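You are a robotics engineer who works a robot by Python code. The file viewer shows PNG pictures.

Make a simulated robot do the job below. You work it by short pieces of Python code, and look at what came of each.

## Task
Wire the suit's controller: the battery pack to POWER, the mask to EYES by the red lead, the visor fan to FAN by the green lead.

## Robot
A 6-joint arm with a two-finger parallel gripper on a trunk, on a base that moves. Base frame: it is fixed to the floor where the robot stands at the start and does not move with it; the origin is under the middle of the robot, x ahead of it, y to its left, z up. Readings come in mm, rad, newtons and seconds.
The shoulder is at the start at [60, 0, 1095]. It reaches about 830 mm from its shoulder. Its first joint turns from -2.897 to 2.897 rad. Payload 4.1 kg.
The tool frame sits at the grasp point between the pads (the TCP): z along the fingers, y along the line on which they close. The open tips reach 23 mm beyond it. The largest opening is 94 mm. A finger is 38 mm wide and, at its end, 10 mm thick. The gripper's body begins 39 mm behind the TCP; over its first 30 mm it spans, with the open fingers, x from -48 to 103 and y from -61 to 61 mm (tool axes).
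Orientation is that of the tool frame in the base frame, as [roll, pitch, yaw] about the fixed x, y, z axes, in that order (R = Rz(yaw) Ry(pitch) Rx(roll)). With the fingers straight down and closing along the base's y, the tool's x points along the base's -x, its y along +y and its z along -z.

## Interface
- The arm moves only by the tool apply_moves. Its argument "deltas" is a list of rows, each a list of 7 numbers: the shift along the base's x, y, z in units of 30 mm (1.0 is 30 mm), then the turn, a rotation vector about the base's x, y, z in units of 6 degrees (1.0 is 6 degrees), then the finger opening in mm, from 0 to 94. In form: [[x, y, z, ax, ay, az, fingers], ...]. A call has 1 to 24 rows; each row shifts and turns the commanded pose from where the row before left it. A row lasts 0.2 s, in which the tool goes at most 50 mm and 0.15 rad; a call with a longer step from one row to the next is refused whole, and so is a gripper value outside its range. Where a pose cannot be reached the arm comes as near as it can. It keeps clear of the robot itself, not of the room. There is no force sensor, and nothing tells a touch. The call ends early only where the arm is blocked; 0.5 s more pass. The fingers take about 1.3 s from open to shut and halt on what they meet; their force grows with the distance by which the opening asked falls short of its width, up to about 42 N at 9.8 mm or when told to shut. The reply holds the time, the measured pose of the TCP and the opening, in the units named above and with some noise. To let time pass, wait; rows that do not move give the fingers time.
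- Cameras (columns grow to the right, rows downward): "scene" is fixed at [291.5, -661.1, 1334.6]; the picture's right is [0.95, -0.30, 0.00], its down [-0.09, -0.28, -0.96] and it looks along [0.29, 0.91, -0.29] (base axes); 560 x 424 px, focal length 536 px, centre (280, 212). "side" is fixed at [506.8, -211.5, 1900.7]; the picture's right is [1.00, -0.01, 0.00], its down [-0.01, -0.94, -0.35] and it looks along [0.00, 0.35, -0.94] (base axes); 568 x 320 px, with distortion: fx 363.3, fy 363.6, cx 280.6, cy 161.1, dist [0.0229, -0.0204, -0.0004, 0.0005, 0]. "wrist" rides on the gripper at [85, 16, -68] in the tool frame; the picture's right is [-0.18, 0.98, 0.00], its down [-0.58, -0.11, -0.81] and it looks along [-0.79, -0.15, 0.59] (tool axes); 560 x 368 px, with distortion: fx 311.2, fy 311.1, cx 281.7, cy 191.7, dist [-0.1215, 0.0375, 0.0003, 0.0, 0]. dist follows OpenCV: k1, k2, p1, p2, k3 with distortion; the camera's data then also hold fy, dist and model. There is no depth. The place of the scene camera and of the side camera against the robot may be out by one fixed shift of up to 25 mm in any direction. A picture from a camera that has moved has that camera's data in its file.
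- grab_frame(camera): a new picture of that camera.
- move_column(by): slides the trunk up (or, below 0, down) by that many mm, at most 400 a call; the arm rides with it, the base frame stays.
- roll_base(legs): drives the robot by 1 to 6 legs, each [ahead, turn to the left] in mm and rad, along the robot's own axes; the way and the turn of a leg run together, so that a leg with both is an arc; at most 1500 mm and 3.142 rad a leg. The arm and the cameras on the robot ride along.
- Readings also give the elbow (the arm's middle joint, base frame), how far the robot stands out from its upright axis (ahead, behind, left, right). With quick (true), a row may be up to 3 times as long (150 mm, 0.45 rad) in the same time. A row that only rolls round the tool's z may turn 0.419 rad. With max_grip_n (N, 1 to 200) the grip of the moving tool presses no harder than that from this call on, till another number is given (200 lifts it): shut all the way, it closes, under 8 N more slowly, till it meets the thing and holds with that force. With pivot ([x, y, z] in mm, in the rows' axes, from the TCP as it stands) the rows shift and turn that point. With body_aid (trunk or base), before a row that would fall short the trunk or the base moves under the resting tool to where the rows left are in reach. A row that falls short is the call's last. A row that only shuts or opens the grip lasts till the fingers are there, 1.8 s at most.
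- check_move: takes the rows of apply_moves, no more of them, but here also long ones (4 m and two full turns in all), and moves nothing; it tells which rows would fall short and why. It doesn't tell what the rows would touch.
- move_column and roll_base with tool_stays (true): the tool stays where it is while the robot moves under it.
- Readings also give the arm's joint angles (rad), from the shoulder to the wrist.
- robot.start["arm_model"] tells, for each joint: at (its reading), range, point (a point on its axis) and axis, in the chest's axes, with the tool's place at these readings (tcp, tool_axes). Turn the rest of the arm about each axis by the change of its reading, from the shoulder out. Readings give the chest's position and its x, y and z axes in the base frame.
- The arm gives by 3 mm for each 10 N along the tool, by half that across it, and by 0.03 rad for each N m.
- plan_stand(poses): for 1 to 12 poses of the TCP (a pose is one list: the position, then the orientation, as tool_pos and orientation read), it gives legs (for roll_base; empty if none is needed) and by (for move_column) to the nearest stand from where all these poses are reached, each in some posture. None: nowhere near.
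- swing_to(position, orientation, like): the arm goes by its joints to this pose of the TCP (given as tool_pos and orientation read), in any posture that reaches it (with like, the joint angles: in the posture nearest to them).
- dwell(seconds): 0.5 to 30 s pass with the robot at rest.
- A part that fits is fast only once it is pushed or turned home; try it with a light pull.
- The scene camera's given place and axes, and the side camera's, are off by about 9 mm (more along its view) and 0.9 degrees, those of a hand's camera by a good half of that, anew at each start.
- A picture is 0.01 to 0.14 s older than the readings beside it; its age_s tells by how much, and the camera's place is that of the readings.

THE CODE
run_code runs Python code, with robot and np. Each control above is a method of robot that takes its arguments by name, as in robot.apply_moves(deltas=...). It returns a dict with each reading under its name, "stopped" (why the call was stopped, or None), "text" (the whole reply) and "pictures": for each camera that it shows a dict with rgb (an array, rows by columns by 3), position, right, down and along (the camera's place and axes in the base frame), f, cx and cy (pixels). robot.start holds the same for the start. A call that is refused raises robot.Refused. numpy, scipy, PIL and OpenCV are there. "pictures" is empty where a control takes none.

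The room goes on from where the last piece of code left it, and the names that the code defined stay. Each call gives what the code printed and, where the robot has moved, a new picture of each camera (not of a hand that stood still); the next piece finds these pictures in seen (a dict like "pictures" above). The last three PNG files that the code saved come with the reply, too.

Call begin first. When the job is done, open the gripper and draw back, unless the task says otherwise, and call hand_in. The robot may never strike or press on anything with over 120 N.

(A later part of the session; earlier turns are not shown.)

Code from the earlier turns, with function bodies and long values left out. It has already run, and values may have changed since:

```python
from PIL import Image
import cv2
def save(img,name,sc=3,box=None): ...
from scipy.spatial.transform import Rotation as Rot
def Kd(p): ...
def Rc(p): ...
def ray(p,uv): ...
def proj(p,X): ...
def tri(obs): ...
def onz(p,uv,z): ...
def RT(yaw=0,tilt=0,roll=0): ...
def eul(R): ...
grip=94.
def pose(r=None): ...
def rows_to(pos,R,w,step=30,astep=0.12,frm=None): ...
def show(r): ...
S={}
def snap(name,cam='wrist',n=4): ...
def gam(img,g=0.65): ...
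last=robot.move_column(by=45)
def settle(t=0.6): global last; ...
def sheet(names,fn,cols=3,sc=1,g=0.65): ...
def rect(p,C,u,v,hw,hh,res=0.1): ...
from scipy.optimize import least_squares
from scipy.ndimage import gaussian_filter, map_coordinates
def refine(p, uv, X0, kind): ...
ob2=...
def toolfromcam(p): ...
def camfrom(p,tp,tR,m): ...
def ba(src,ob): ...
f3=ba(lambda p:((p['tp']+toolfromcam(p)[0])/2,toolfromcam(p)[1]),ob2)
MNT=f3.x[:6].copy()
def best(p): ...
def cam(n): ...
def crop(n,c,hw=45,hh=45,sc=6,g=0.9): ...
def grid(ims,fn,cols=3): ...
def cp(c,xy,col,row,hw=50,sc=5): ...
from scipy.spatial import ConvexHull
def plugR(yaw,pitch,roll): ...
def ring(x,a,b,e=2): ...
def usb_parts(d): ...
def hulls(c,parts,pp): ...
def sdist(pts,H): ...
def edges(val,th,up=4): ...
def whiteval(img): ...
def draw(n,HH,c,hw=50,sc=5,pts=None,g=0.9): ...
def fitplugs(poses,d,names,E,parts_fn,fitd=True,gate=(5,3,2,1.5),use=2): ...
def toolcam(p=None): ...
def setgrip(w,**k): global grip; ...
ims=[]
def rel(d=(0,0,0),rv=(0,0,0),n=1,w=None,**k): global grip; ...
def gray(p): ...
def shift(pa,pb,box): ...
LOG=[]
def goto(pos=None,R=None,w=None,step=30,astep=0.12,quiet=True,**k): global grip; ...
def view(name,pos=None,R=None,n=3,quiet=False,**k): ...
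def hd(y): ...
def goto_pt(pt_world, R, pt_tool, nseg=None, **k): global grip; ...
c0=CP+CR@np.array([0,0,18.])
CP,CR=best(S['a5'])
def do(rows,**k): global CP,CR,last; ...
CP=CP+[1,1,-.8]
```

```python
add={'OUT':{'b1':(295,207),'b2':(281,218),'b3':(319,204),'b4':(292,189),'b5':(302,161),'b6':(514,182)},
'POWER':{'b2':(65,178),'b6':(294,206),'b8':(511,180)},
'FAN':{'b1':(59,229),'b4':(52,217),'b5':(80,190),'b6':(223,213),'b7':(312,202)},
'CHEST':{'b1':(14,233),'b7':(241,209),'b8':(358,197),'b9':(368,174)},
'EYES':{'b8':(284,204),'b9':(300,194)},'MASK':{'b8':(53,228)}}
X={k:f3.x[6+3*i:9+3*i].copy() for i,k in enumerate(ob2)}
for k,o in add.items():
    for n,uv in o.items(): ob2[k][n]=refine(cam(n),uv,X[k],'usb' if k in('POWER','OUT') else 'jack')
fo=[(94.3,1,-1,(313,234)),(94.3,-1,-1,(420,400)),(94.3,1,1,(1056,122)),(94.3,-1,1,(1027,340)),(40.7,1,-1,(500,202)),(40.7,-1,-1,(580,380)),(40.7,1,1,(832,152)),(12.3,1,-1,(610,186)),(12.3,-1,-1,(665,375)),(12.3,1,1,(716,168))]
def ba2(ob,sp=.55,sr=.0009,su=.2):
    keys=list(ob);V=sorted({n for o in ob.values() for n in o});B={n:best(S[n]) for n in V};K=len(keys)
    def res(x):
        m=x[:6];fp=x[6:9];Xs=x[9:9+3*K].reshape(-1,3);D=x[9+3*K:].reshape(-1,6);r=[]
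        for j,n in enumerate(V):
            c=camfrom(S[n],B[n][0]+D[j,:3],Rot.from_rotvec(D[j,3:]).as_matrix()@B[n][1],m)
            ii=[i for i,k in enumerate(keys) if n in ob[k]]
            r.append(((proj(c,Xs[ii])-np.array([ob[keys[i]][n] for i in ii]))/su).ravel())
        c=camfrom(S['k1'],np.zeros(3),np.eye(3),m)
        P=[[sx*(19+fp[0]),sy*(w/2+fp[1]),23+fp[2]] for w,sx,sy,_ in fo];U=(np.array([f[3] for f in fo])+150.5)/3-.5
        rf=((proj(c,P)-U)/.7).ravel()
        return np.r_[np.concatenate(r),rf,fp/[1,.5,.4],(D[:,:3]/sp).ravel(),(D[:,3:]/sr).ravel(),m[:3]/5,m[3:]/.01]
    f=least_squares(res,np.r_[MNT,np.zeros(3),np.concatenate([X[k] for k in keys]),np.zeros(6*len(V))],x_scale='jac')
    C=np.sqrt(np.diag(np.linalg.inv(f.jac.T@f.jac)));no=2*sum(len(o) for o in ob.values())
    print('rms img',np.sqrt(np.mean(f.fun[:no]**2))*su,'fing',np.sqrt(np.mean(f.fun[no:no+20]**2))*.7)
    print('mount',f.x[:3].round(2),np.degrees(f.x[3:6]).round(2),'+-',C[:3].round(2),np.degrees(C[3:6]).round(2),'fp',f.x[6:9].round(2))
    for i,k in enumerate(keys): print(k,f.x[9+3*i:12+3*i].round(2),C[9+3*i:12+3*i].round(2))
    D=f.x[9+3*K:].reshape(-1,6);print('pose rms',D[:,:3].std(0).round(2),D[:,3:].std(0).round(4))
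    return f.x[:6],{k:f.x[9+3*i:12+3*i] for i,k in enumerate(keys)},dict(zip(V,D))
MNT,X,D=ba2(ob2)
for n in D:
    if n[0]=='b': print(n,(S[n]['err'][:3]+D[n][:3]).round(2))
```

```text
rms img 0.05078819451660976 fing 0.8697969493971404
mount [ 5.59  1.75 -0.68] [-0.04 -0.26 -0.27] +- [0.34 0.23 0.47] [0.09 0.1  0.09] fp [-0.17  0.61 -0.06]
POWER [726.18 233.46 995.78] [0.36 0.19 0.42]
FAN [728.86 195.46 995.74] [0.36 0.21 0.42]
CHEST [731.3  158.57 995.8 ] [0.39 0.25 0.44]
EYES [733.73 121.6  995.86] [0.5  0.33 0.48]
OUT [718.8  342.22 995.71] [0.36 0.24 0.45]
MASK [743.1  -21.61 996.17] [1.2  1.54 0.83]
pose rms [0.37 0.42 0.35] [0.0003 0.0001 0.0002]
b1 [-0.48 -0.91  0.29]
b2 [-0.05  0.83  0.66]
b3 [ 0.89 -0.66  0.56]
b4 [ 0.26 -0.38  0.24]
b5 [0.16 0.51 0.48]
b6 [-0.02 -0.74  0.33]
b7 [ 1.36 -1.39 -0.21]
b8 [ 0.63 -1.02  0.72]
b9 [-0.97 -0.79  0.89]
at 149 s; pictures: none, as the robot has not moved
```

```python
def whiteval(img):
    v=img.astype(np.float32).min(2); hi=cv2.dilate(v,np.ones((5,5))); lo=cv2.erode(v,np.ones((5,5)))
    val=(v-lo)/(hi-lo+1e-3)
    return np.where((hi-lo>25)&(lo<85),val,(v>75)*1.)
WN=['w1','w5','w7','w8']
E={n:edges(whiteval(S[n]['rgb']),.45) for n in WN}
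def cp2(xy,col,row): return (280-130+(xy[0]-col*780)/3,130-100+(xy[1]-row*600)/3)
print(tri([(cam('w5'),cp2((1232,288),1,0)),(cam('w7'),cp2((477,925),0,1)),(cam('w8'),cp2((1234,778),1,1))]))
print(tri([(cam('w5'),cp2((1016,322),1,0)),(cam('w1'),cp2((250,212),0,0))]))
PW,DU,sh=fitplugs([[472.5,155,965,104,0,48],[506,162,964,104,0,0]],[26,6.3,3.8,2.3,11,3.6,2.6],WN,E,usb_parts,gate=(8,5,3,2,1.5))
ims=[]
for j,n in enumerate(WN):
    for i in range(2):
        HH=[H+sh[j] for H in hulls(cam(n),usb_parts(DU),PW[i])];ims.append(draw(n,HH,HH[0].mean(0),50,4))
grid(ims,'a.png',4)
```

```text
(array([507.1, 161.7, 962.2]), [[0.1, 0.1], [1.6, 0.4], [-1.7, -0.3]])
(array([515.9, 127.6, 963.7]), [[0.9, 1.3], [1.2, -1.4]])
code15:7: RuntimeWarning: divide by zero encountered in power
  return np.c_[np.full(40,x),a*np.sign(c)*abs(c)**(2/e),b*np.sign(s_)*abs(s_)**(2/e)]
code15:7: RuntimeWarning: invalid value encountered in multiply
  return np.c_[np.full(40,x),a*np.sign(c)*abs(c)**(2/e),b*np.sign(s_)*abs(s_)**(2/e)]
Traceback (most recent call last):
  File "code24", line 11, in <module>
    PW,DU,sh=fitplugs([[472.5,155,965,104,0,48],[506,162,964,104,0,0]],[26,6.3,3.8,2.3,11,3.6,2.6],WN,E,usb_parts,gate=(8,5,3,2,1.5))
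             ~~~~~~~~^^^^^^^^^^^^^^^^^^^^^^^^^^^^^^^^^^^^^^^^^^^^^^^^^^^^^^^^^^^^^^^^^^^^^^^^^^^^^^^^^^^^^^^^^^^^^^^^^^^^^^^^^^^^^^^^
  File "code15", line 55, in fitplugs
    f=least_squares(res,np.r_[poses.ravel(),d,sh.ravel()],loss='soft_l1',f_scale=.5,max_nfev=12,diff_step=None)
  File "code15", line 53, in res
    if len(sel[i,n]): r.append(np.min([sdist(sel[i,n]-s2[j],H) for H in hulls(cams[n],P,x[6*i:6*i+6])],0))
                                                                        ~~~~~^^^^^^^^^^^^^^^^^^^^^^^^
  File "code15", line 14, in hulls
    uv=proj(c,P@R.T+pp[:3]);out.append(uv[ConvexHull(uv).vertices])
                                          ~~~~~~~~~~^^^^
ValueError: Points cannot contain NaN
at 149 s; pictures: none, as the robot has not moved
```

```python
def usb_parts(d):
    L,a,b,e,Lr,r1,r2=d
    return [np.r_[ring(0,a,b,2.2),ring(-L,a,b,2.2)],np.r_[ring(-L,r1,r1),ring(-L-Lr,r2,r2)],np.r_[ring(0,4.15,1.25,4),ring(6.6,4.15,1.25,4)]]
PW,DU,sh=fitplugs([[473.5,154,964.5,104,0,48],[507,161.7,963,104,0,0]],[25,6.3,3.6,2.3,11,3.6,2.6],WN,E,usb_parts,gate=(6,4,3,2,1.5))
ims=[]
for j,n in enumerate(WN):
    for i in range(2):
        HH=[H+sh[j] for H in hulls(cam(n),usb_parts(DU),PW[i])];ims.append(draw(n,HH,HH[0].mean(0),50,4))
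grid(ims,'a.png',4)
```

```text
rms 0.38
[[472.4 153.9 963.6 104.4  -5.2  52.3]
 [506.5 163.  962.7 105.3  -0.6  10.7]] [25.68  6.13  3.88  2.3  13.68  3.93  2.41] [[-2.3, 1.3], [-1.8, -0.2], [-0.4, 1.5], [1.9, -0.2]]
at 149 s; pictures: a.png
```

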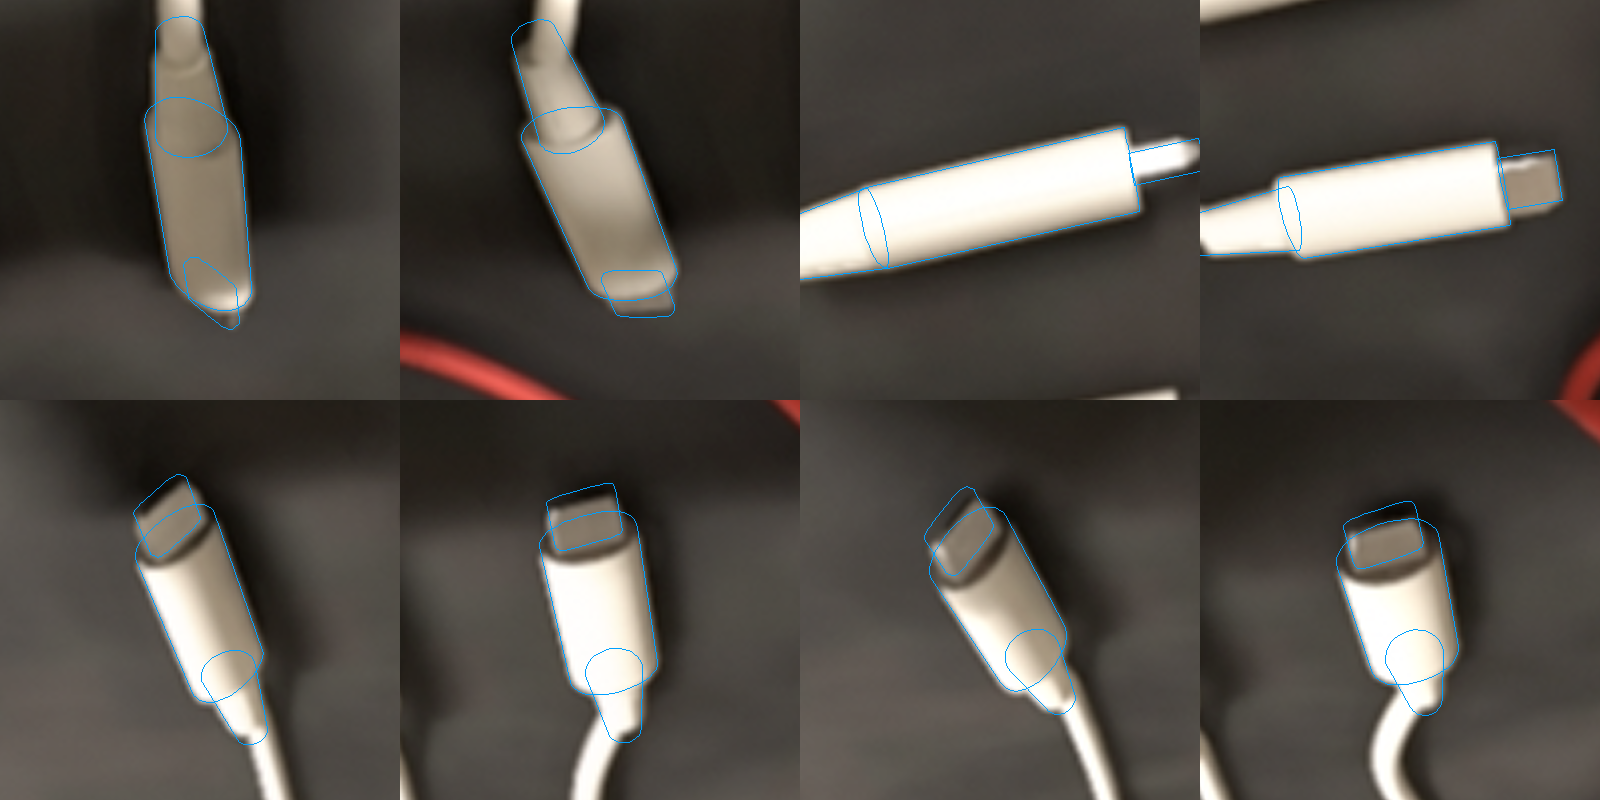

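```python
def rebias():
    global CP,CR
    m=np.mean(LOG,0);CP=CP+m[:3];CR=Rot.from_rotvec(np.radians(m[3:])).as_matrix()@CR;LOG.clear();print('bias',m.round(2))
rebias()
goto([620,150,1040],RT(0));
t=np.array([506.7,162.5,0])-23*hd(105.3)
goto([t[0],t[1],1010],RT(105.3),w=26)
view('a0',[t[0],t[1],982.8],step=8)
setgrip(0,max_grip_n=15);view('a1');settle(2);view('a2')
grid([crop(n,(265,150),70,70,4,.8) for n in('a0','a1','a2')],'a.png',3)
```

```text
bias [ 0.26 -0.47  0.54  0.06 -0.05 -0.18]
SHORT/STOP 9.49596789381864 1.3092745136429018 time: 156.1
tool_pos: [508.9, 139.2, 991.4]
orientation: [3.119, 0.002, -1.301]
width: 45.9
joint angles: [-0.007, 0.389, 0.0, 2.108, -0.005, 0.668, -1.833]
elbow: [286.8, 140.1, 1415.2]
joints allow a turn about the tool's z of: [4.712, -1.047]
trunk travel left (down, up): [-570.0, 20.0]
robot x, y, heading: [69.8, 137.7, -0.002]
stands out: [493.0, 255.0, 277.0, 268.0]
chest position: [69.7, 138.3, 1139.1]
chest axes: [[1.0, -0.0028, 0.0019], [0.0028, 1.0, 0.0003], [-0.0019, -0.0003, 1.0]]
Traceback (most recent call last):
  File "code26", line 9, in <module>
    view('a0',[t[0],t[1],982.8],step=8)
    ~~~~^^^^^^^^^^^^^^^^^^^^^^^^^^^^^^^
  File "code18", line 20, in view
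    if pos is not None or R is not None: goto(pos,R,**k)
                                         ~~~~^^^^^^^^^^^
  File "code18", line 16, in goto
    r=do(rows_to(CP if pos is None else pos,CR if R is None else R,grip,step,astep,frm=(CP,CR)),**k)
  File "code21", line 14, in do
    print('SHORT/STOP',e,ea,last['text']);CP,CR=pose();raise RuntimeError('move fell short')
                                                       ^^^^^^^^^^^^^^^^^^^^^^^^^^^^^^^^^^^^^
RuntimeError: move fell short
at 156 s; pictures: scene, wrist, side
```

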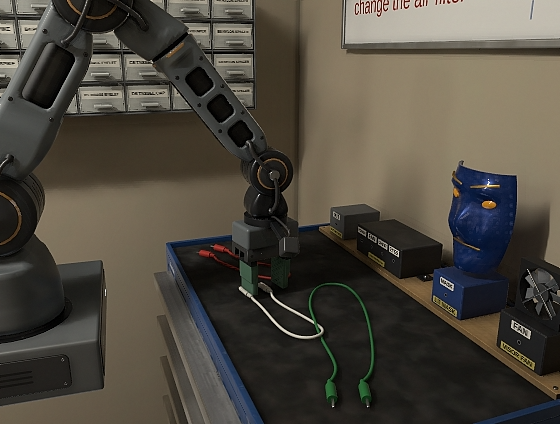

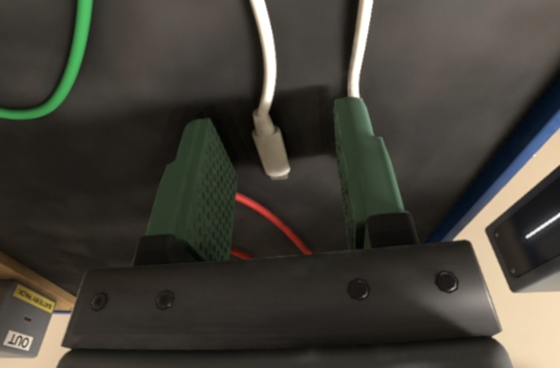

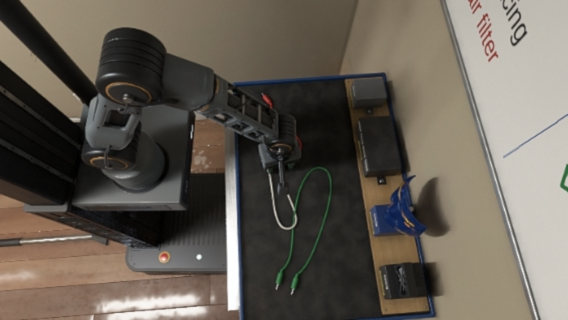

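```python
CP=np.array([t[0],t[1],982.8]);CR=RT(105.3)
grip=46
goto([t[0],t[1],1005],step=8,max_grip_n=15)
view('w1',[495,135,1005],RT(104),w=70)
view('w7',[490,175,1005],RT(-76,0))
view('w5',[500,150,1005],RT(14))
grid([crop(n,(280,130),130,100,3,1) for n in('w1','w5','w7')],'a.png',2)
```

```text
w1 cmd [ 495.  135. 1005.] err [-0.21  1.32 -0.37 -0.07 -0.02  0.07] w 69.7
SHORT/STOP 14.85266738316958 86.87607512229212 time: 163.4
tool_pos: [492.1, 155.8, 1004.3]
orientation: [3.121, -0.007, -0.05]
width: 69.7
joint angles: [-0.056, 0.3, 0.0, 2.189, -0.035, 0.648, -3.011]
elbow: [257.4, 145.6, 1424.9]
out of reach, approached as far as the arm can: row 12 (row 12: joint 6 at its end (1 is at the shoulder); short by 0.0 mm and 0.087 rad)
joints allow a turn about the tool's z of: [5.934, 0.0]
trunk travel left (down, up): [-570.0, 20.0]
robot x, y, heading: [70.0, 137.7, -0.0]
stands out: [536.0, 255.0, 278.0, 268.0]
chest position: [71.8, 139.5, 1139.3]
chest axes: [[1.0, -0.0025, 0.0001], [0.0025, 1.0, -0.0001], [-0.0001, 0.0001, 1.0]]
Traceback (most recent call last):
  File "code27", line 6, in <module>
    view('w7',[490,175,1005],RT(-76,0))
    ~~~~^^^^^^^^^^^^^^^^^^^^^^^^^^^^^^^
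  File "code18", line 20, in view
    if pos is not None or R is not None: goto(pos,R,**k)
                                         ~~~~^^^^^^^^^^^
  File "code18", line 16, in goto
    r=do(rows_to(CP if pos is None else pos,CR if R is None else R,grip,step,astep,frm=(CP,CR)),**k)
  File "code21", line 14, in do
    print('SHORT/STOP',e,ea,last['text']);CP,CR=pose();raise RuntimeError('move fell short')
                                                       ^^^^^^^^^^^^^^^^^^^^^^^^^^^^^^^^^^^^^
RuntimeError: move fell short
at 163 s; pictures: scene, wrist, side
```

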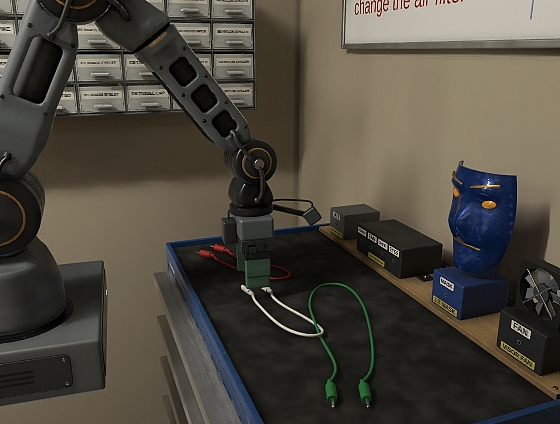

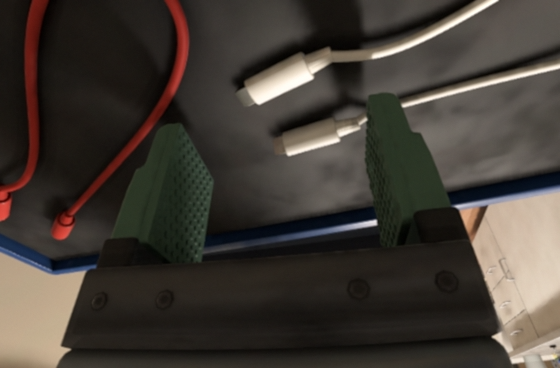

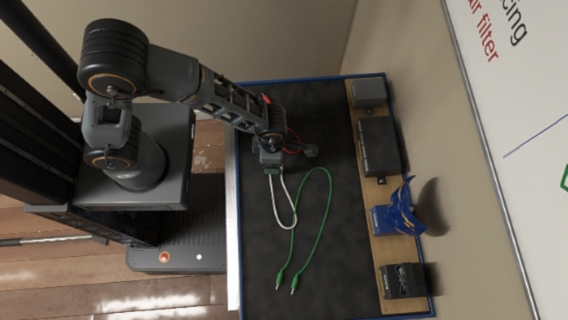

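```python
_do=do
def do(rows,check=True,**k):
    for i in range(0,len(rows),24):
        ch=[[float(x) for x in r] for r in rows[i:i+24]]
        if check:
            tx=robot.check_move(deltas=ch)['text']
            if 'every row is in reach' not in tx: raise RuntimeError(tx)
        _do(ch,**k)
    return last
LOG.clear()
view('w0',[495,135,1005],RT(104))
view('w5',[500,150,1005],RT(14))
view('w7',[490,175,1005],RT(-76,0))
view('w8',[490,175,1015],RT(-76,22))
rebias()
grid([crop(n,(280,130),130,100,3,1) for n in('w1','w5','w7','w8')],'a.png',2)
```

```text
w0 cmd [ 495.  135. 1005.] err [ 0.84 -0.91  0.44  0.03 -0.23 -0.09] w 69.7
w5 cmd [ 500.  150. 1005.] err [ 1.3  -1.13  0.37 -0.25 -0.36 -0.17] w 69.7
w7 cmd [ 490.  175. 1005.] err [ 0.85 -1.51 -0.02 -0.08  0.15 -0.27] w 69.7
w8 cmd [ 490.  175. 1015.] err [ 2.08 -1.02  1.11 -0.2  -0.24 -0.33] w 69.7
bias [ 1.27 -1.14  0.48 -0.12 -0.17 -0.21]
at 175 s; pictures: scene, wrist, side, a.png
```

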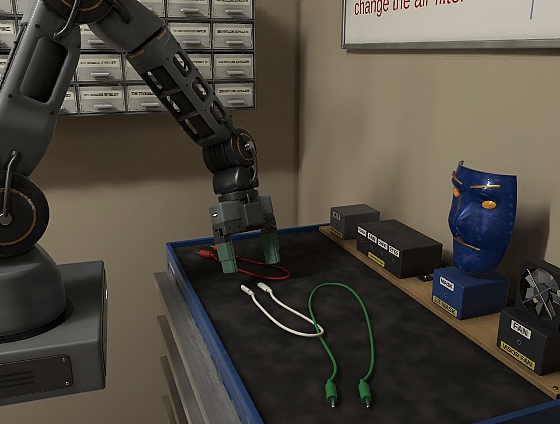

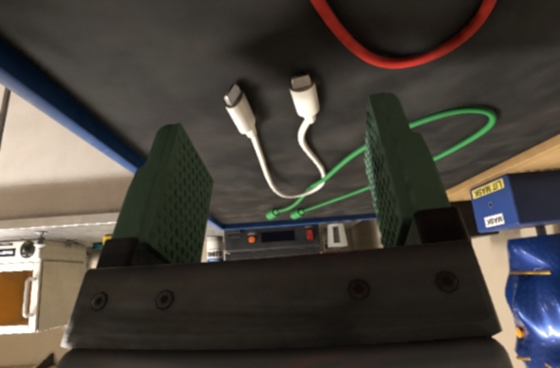

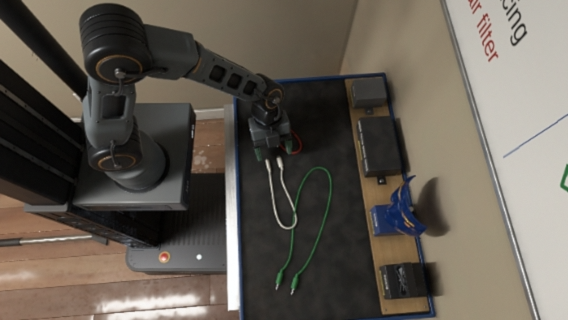

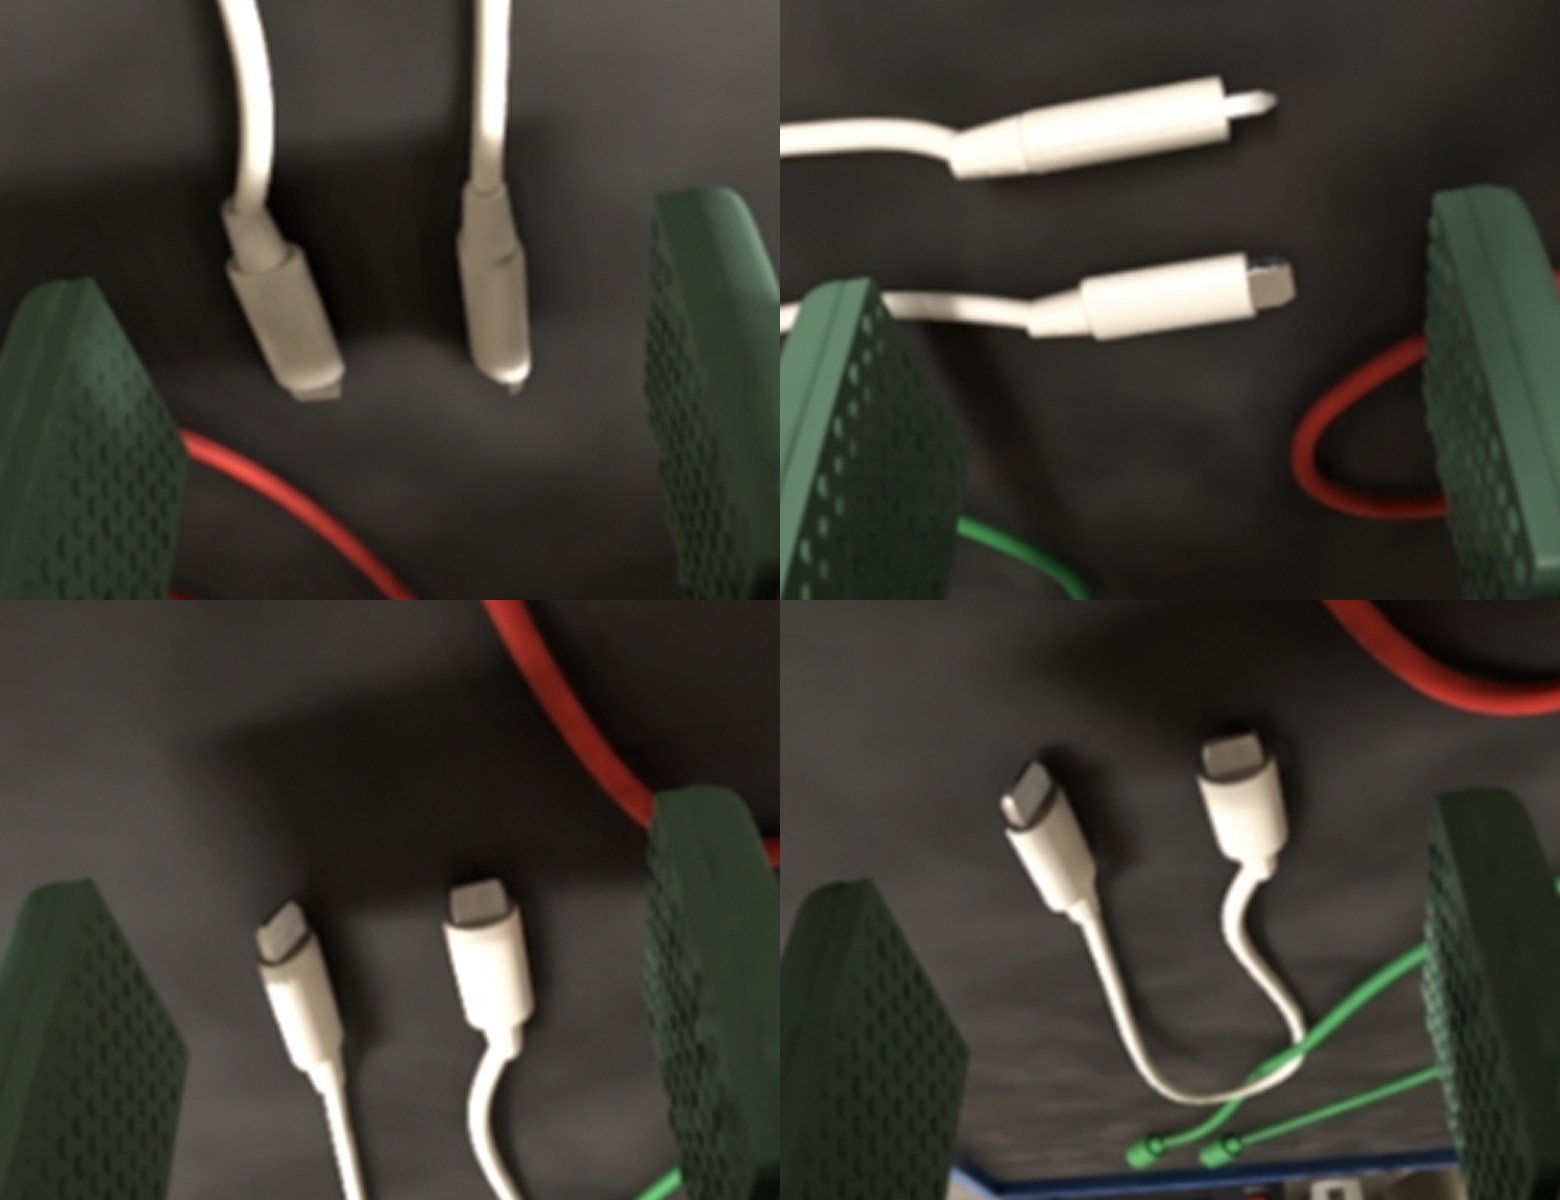

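```python
goto([505,150,1010],RT(14));goto([t[0],t[1],1005],RT(105.3));setgrip(24);settle(.5);print(last['width'])
view('a0',[t[0],t[1],982.8],step=8)
setgrip(0,max_grip_n=15);view('a1');settle(2);view('a2')
grid([crop(n,(265,150),70,70,4,.8) for n in('a0','a1','a2')],'a.png',3)
```

```text
24.1
a0 cmd [512.8 140.3 982.8] err [ 1.15  0.68  0.14  0.02 -0.14 -0.02] w 23.6
a1 cmd [512.8 140.3 982.8] err [ 0.72  0.41  0.12 -0.01 -0.05 -0.01] w 11.0
a2 cmd [512.8 140.3 982.8] err [ 0.72  0.41  0.12 -0.01 -0.05 -0.01] w 11.0
at 192 s; pictures: scene, wrist, side, a.png
```

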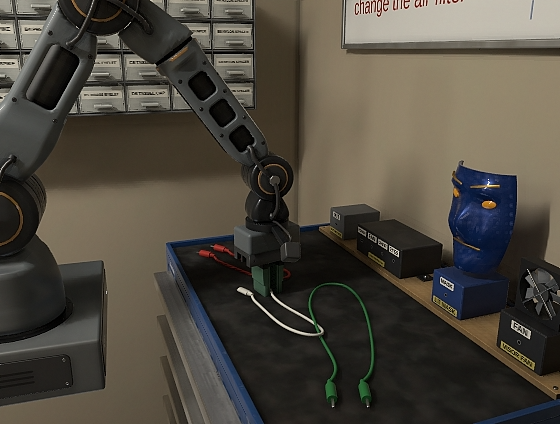

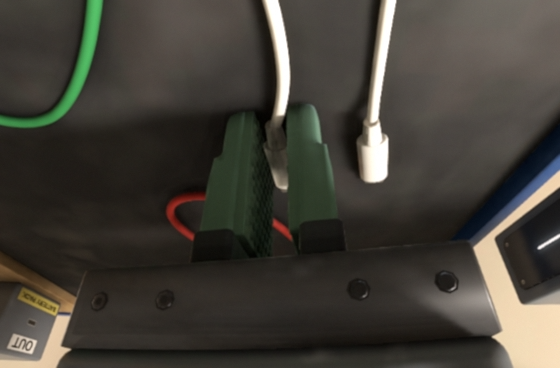

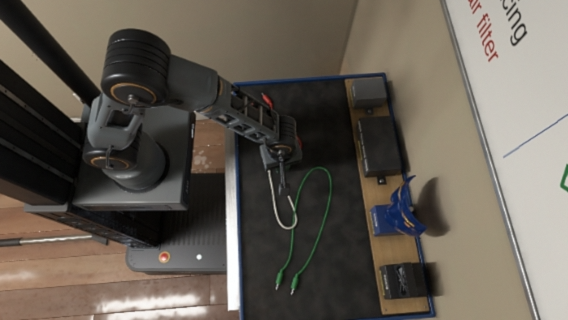

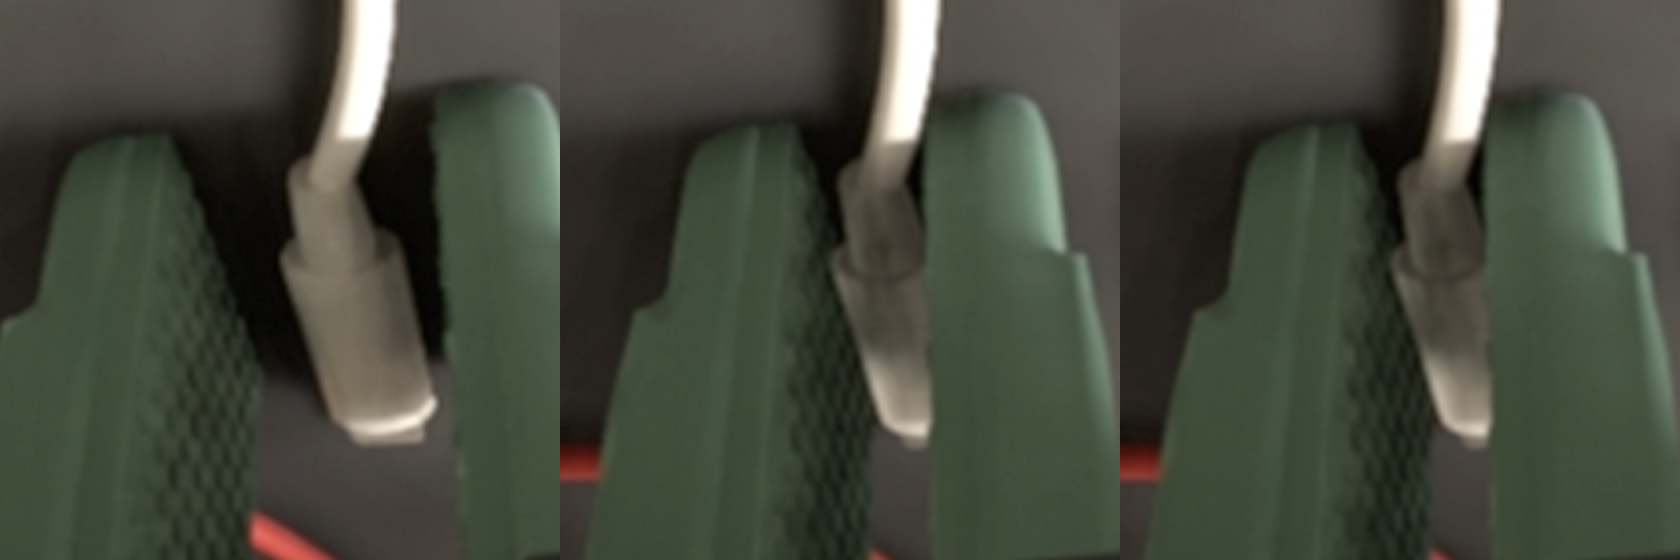

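```python
view('a3',CP+[0,0,6],step=3);settle(2);view('a4')
view('a5',CP+[0,0,24],step=6)
grid([crop(n,(270,155),45,55,6,.8) for n in('a3','a4','a5')],'a.png',3)
```

```text
a3 cmd [512.8 140.3 988.8] err [ 1.54 -0.27 -0.84 -0.07 -0.08 -0.06] w 11.0
a4 cmd [512.8 140.3 988.8] err [ 1.54 -0.27 -0.89 -0.07 -0.08 -0.06] w 11.0
a5 cmd [ 512.8  140.3 1012.8] err [ 0.28  0.1  -0.31 -0.06 -0.08 -0.04] w 11.0
at 198 s; pictures: scene, wrist, side, a.png
```

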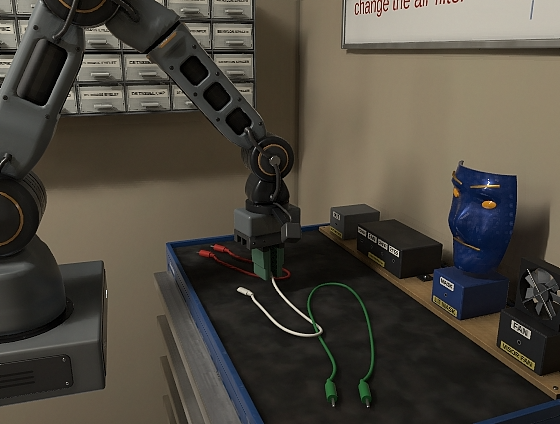

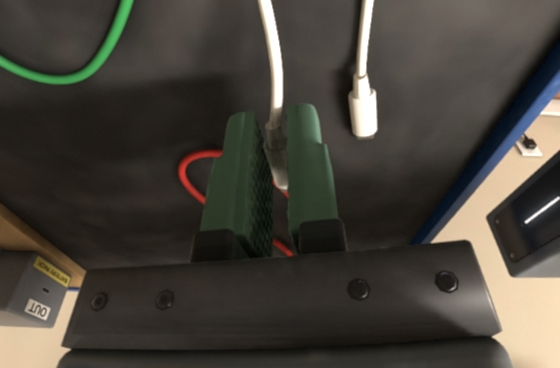

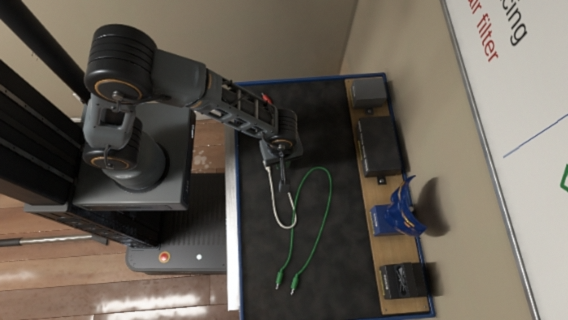

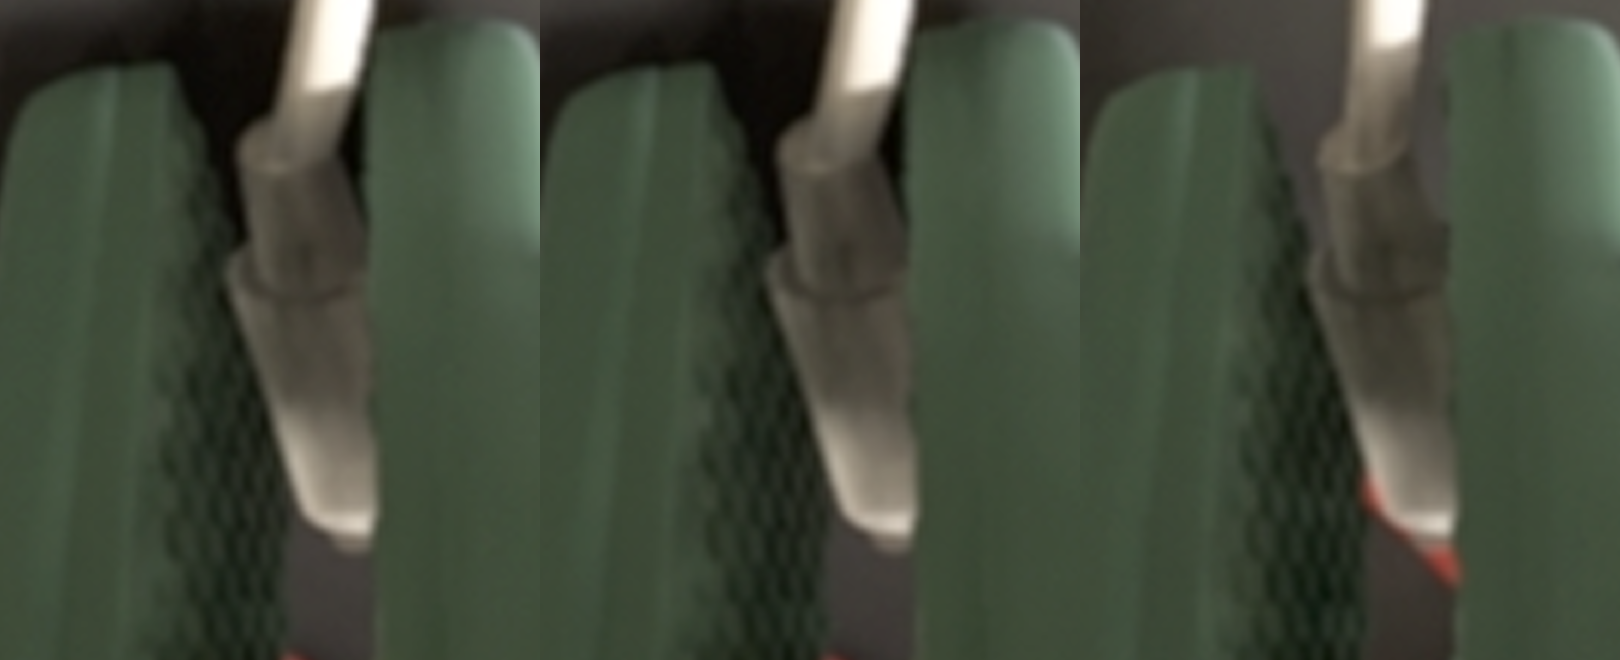

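```python
# "grip frame": x forward (= -tool x), y = tool y, z up (= -tool z), origin TCP
G=np.diag([-1.,1,-1])
def gcam(p=None): return camfrom(p or S['a5'],np.zeros(3),G,MNT)
DU=np.array([26,6.2,3.7,2.2,10.5,3.6,2.6])
def overlay(n,parts,pp,c=(275,158),hw=30,hh=45,sc=10,g=.6,rings=True):
    im=crop(n,c,hw,hh,sc,g);R=plugR(*pp[3:6]);cm=gcam()
    for P in parts:
        uv=proj(cm,P@R.T+pp[:3]);f=lambda U:[((U-c+[hw,hh])*sc).round().astype(np.int32)]
        cv2.polylines(im,f(uv[ConvexHull(uv).vertices]),True,(0,160,255),1)
        if rings:
            for k in range(0,len(uv),40): cv2.polylines(im,f(uv[k:k+40]),True,(255,220,0),1)
    return im
pp=np.array([23,0,-19.3,0,0,0.])
grid([overlay('a0',usb_parts(DU),pp),overlay('a4',usb_parts(DU),pp),crop('a4',(275,158),30,45,10,.6)],'a.png',3)
```

```text
at 198 s; pictures: a.png
```

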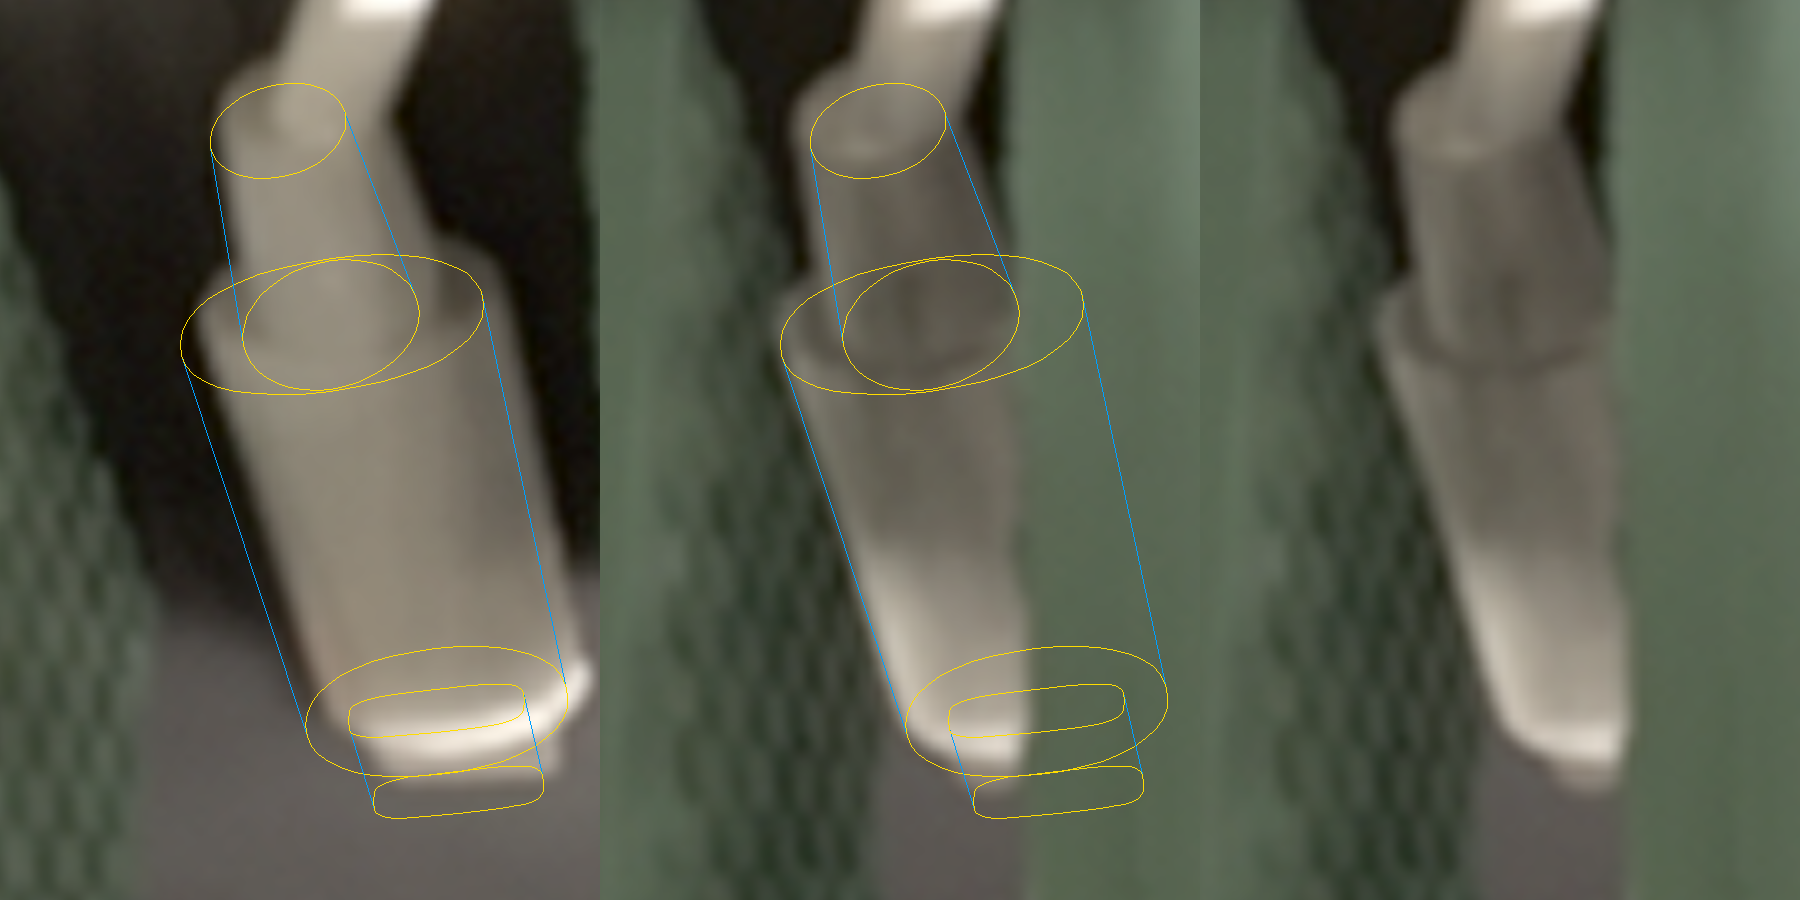

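```python
def lin(p): return gaussian_filter(p['rgb'].astype(np.float32).mean(2)*0+p['rgb'][...,0].astype(np.float32),.5)
def edge_pts(img,uv,nr,pol,rng=2.5,minG=2):
    s_=np.arange(-rng,rng+.01,.1);P=uv[:,None]+nr[:,None]*s_[None,:,None]
    pr=map_coordinates(img,[P[...,1],P[...,0]],order=3);g=np.gradient(pr,.1,axis=1)*pol
    i=g.argmax(1);ok=(i>0)&(i<len(s_)-1)&(g.max(1)>minG)
    return uv+nr*s_[i][:,None],ok
def seg(a,b,n): return np.linspace(a,b,n)
def polyedge(img,pts,pol,n=12,rng=1.8):
    # pts: hand-drawn polyline in px; normal = left of direction
    pts=np.array(pts,float);d=np.r_[0,np.cumsum(np.linalg.norm(np.diff(pts,axis=0),axis=1))];u=np.linspace(0,d[-1],n)
    uv=np.c_[np.interp(u,d,pts[:,0]),np.interp(u,d,pts[:,1])];tg=np.gradient(uv,axis=0);tg/=np.linalg.norm(tg,axis=1)[:,None]
    q,ok=edge_pts(img,uv,np.c_[tg[:,1],-tg[:,0]],pol,rng);return q[ok]
Z=lambda pts,off:(np.array(pts,float)-[off,0])/10+[245,113]
i0,i4=lin(S['a0']),lin(S['a4'])
# going down the picture, normal points right (+x)
e0={'body':np.r_[polyedge(i0,Z([(205,345),(320,690)],0),1),polyedge(i0,Z([(505,295),(588,660)],0),-1),polyedge(i0,Z([(330,712),(360,745),(420,760),(500,748),(560,720),(588,690)],0),1),polyedge(i0,Z([(225,275),(203,298),(198,325)],0),1,4),polyedge(i0,Z([(450,238),(485,252),(500,275)],0),-1,4)],
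'rel':np.r_[polyedge(i0,Z([(262,65),(232,85),(218,120),(240,250)],0),1),polyedge(i0,Z([(395,130),(432,225)],0),-1,5)],
'shell':polyedge(i0,Z([(390,786),(545,778)],0),1,6)}
e4={'body':np.r_[polyedge(i4,Z([(1385,350),(1500,705)],1200),1),polyedge(i4,Z([(1505,718),(1535,750),(1600,763)],1200),1,6),polyedge(i4,Z([(1400,280),(1380,298),(1378,325)],1200),1,4)],
'rel':np.r_[polyedge(i4,Z([(1440,70),(1405,92),(1393,125),(1415,255)],1200),1),polyedge(i4,Z([(1570,135),(1600,215)],1200),-1,4)],
'shell':polyedge(i4,Z([(1570,790),(1605,792)],1200),1,3)}
def usb_parts(d):
    L,a,b,e,Lr,r1,r2=d[:7];Ls=d[7] if len(d)>7 else 5.5
    return [np.r_[ring(0,a,b,e),ring(-L,a,b,e)],np.r_[ring(-L,r1,r1),ring(-L-Lr,r2,r2)],np.r_[ring(0,4.15,1.2,4),ring(Ls,4.15,1.2,4)]]
def eres(e,d,pp):
    H=hulls(gcam(),usb_parts(d),pp)
    return np.concatenate([sdist(e[k],h) for k,h in zip(('body','rel','shell'),H) if len(e.get(k,[]))])
d0=np.array([26,6.2,3.7,2.1,10.5,3.6,2.8,5.5])
def res(x):
    d=x[12:]
    return np.r_[eres(e0,d,x[:6])/.2,eres(e4,d,x[6:12])/.2,(x[2]+19.4)/.3,x[4]/1,(d-d0)/[.5,.3,.2,.1,1,.3,.3,1],(x[6]-x[0])/.2,x[9]/.5,(x[10]-x[4])/1,x[7]/.3]
f=least_squares(res,np.r_[22.5,.7,-19.3,0,0,5,22.5,0,-19,0,0,12,d0],loss='soft_l1')
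print(f.x[:6].round(2),f.x[6:12].round(2),f.x[12:].round(2),np.sqrt(np.diag(np.linalg.inv(f.jac.T@f.jac)))[:12].round(2),np.sqrt(np.mean(f.fun**2)))
DU=f.x[12:];PH=f.x[6:12]
def dots(im,e,c=(275,158),hw=30,hh=45,sc=10):
    for q in np.concatenate(list(e.values())): cv2.circle(im,tuple(int(z) for z in((q-c+[hw,hh])*sc).round()),2,(255,0,0),-1)
    return im
grid([dots(overlay('a0',usb_parts(DU),f.x[:6]),e0),dots(overlay('a4',usb_parts(DU),PH),e4)],'a.png',2)
```

```text
[ 21.47   1.15 -19.38   0.38  -0.29   5.01] [ 21.51  -0.05 -19.32  -0.1   -0.33   0.38] [25.72  6.11  3.83  2.06 10.47  3.99  2.9   5.69] [0.41 0.06 0.29 0.17 0.74 1.15 0.45 0.09 0.35 0.2  0.76 2.45] 0.5858195791163945
at 198 s; pictures: a.png
```

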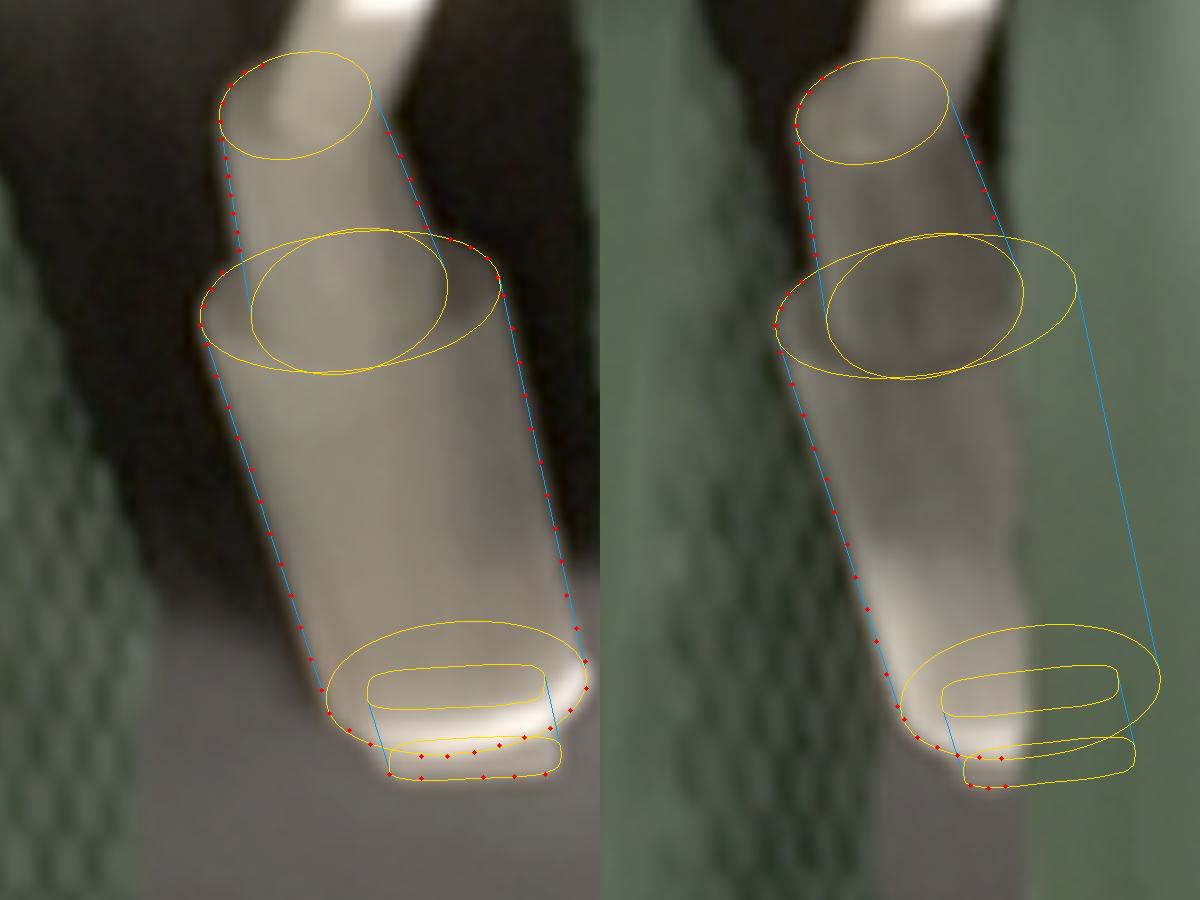

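```python
rebias()
BY=np.radians(3.85);NF=np.array([np.cos(BY),np.sin(BY),0]);UL=np.array([-np.sin(BY),np.cos(BY),0]);UP=np.array([0,0,1.]);UF=-UL;YB=3.85
for n in D: 
    b=best(S[n]);S[n]['fit']=(b[0]+D[n][:3],Rot.from_rotvec(D[n][3:]).as_matrix()@b[1])
TIP=np.array([22.4+6.4,0,-19.9])   # in grip frame
def tcp_for(sock,gap,R=None,dy=0,dz=0):
    R=RT(YB) if R is None else R
    return np.array(sock)-gap*NF+dy*UL+dz*UP-R@G@TIP
goto([540,190,1030],RT(85),step=15)
goto([630,300,1030],RT(20),step=15)
view('i0',tcp_for(X['OUT'],10),RT(YB),step=15)
save(gam(S['i0']['rgb']),'a.png',5,(170,100,420,280))
```

```text
bias [ 0.99  0.17 -0.28 -0.03 -0.08 -0.03]
i0 cmd [ 680.1  339.6 1015.6] err [-0.81  0.14 -1.16  0.27 -0.06 -0.26] w 11.0
at 204 s; pictures: scene, wrist, side, a.png
```

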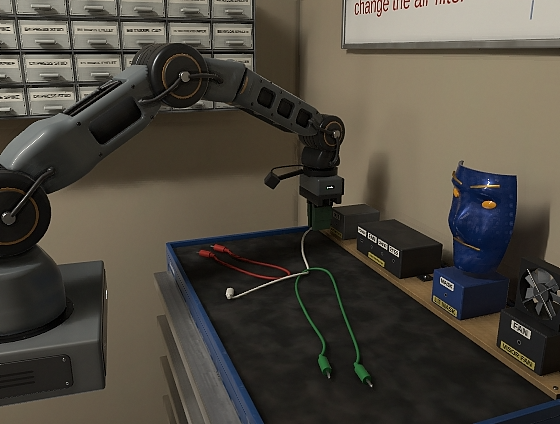

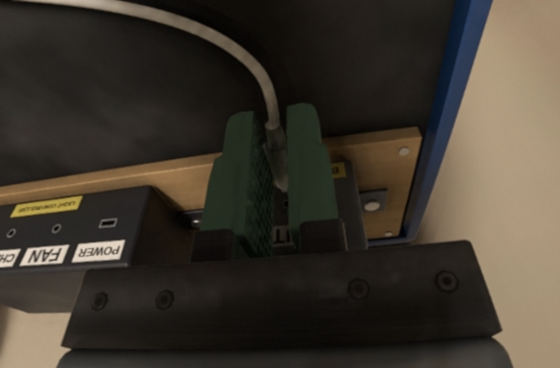

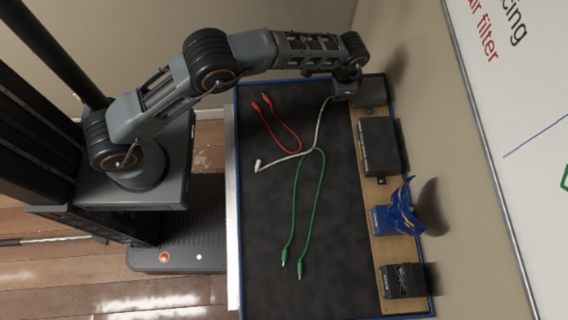

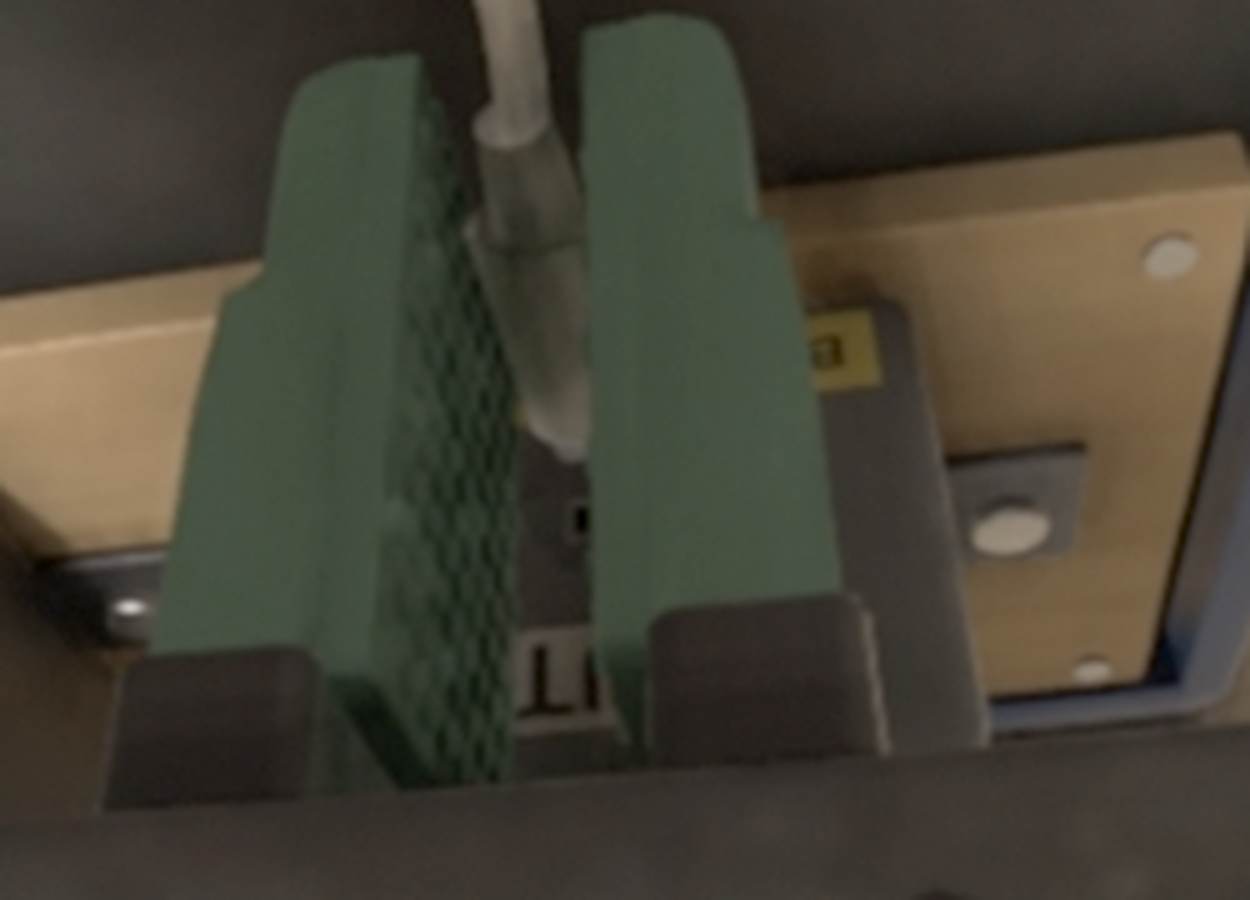

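```python
O=X['POWER'].copy()
print({k:((v-O)@np.c_[NF,UL,UP]).round(2).tolist() for k,v in X.items()})
def fmask(p,w=None,extra=None):
    # True where the world is seen
    w=p['w'] if w is None else w;m=np.ones((368,560),np.uint8);c=toolcam()
    for sy in(1,-1):
        for (y1,z0,z1,xx) in((11.5,23.5,0,19.5),(14,8,-25,19.5),(17,-20,-40,21)):
            P=[[x,sy*(w/2+y),z] for x in(-xx,xx) for y in(-.3,y1) for z in(z0,z1)]
            uv=proj(c,P);cv2.fillConvexPoly(m,uv[ConvexHull(uv).vertices].round().astype(np.int32),0)
    cv2.fillConvexPoly(m,np.array([[80,268],[472,238],[520,368],[50,368]]),0)
    if extra is not None:
        for H in extra: cv2.fillConvexPoly(m,H.round().astype(np.int32),0)
    return cv2.erode(m,np.ones((5,5)))
def facegrid(u0,u1,v0=-25,v1=26,res=.4,O_=None):
    A,B=np.meshgrid(np.arange(u1,u0,-res),np.arange(v1,v0,-res));return (O if O_ is None else O_)+A[...,None]*UL+B[...,None]*UP
def samp(c,img,Pp,interp=cv2.INTER_LINEAR):
    uv=proj(c,Pp.reshape(-1,3)).reshape(Pp.shape[:2]+(2,)).astype(np.float32);return cv2.remap(img,uv[...,0],uv[...,1],interp)
Pp=facegrid(-140,150,-32,35,.2)
ims=[]
for n in('b1','b6','b8','i0'):
    c=cam(n);ims.append(gam(samp(c,c['rgb'],Pp))*(samp(c,fmask(S[n]),Pp)[...,None]*.6+.4))
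Image.fromarray(np.vstack(ims).astype(np.uint8)).save('a.png')
save(gam(seen['side']['rgb']),'b.png',5,(240,80,400,290))
```

```text
{'POWER': [0.0, 0.0, 0.0], 'FAN': [0.12, -38.09, -0.04], 'CHEST': [0.08, -75.06, 0.01], 'EYES': [0.02, -112.11, 0.08], 'OUT': [-0.07, 109.01, -0.07], 'MASK': [-0.24, -255.63, 0.39]}
at 204 s; pictures: a.png, b.png
```

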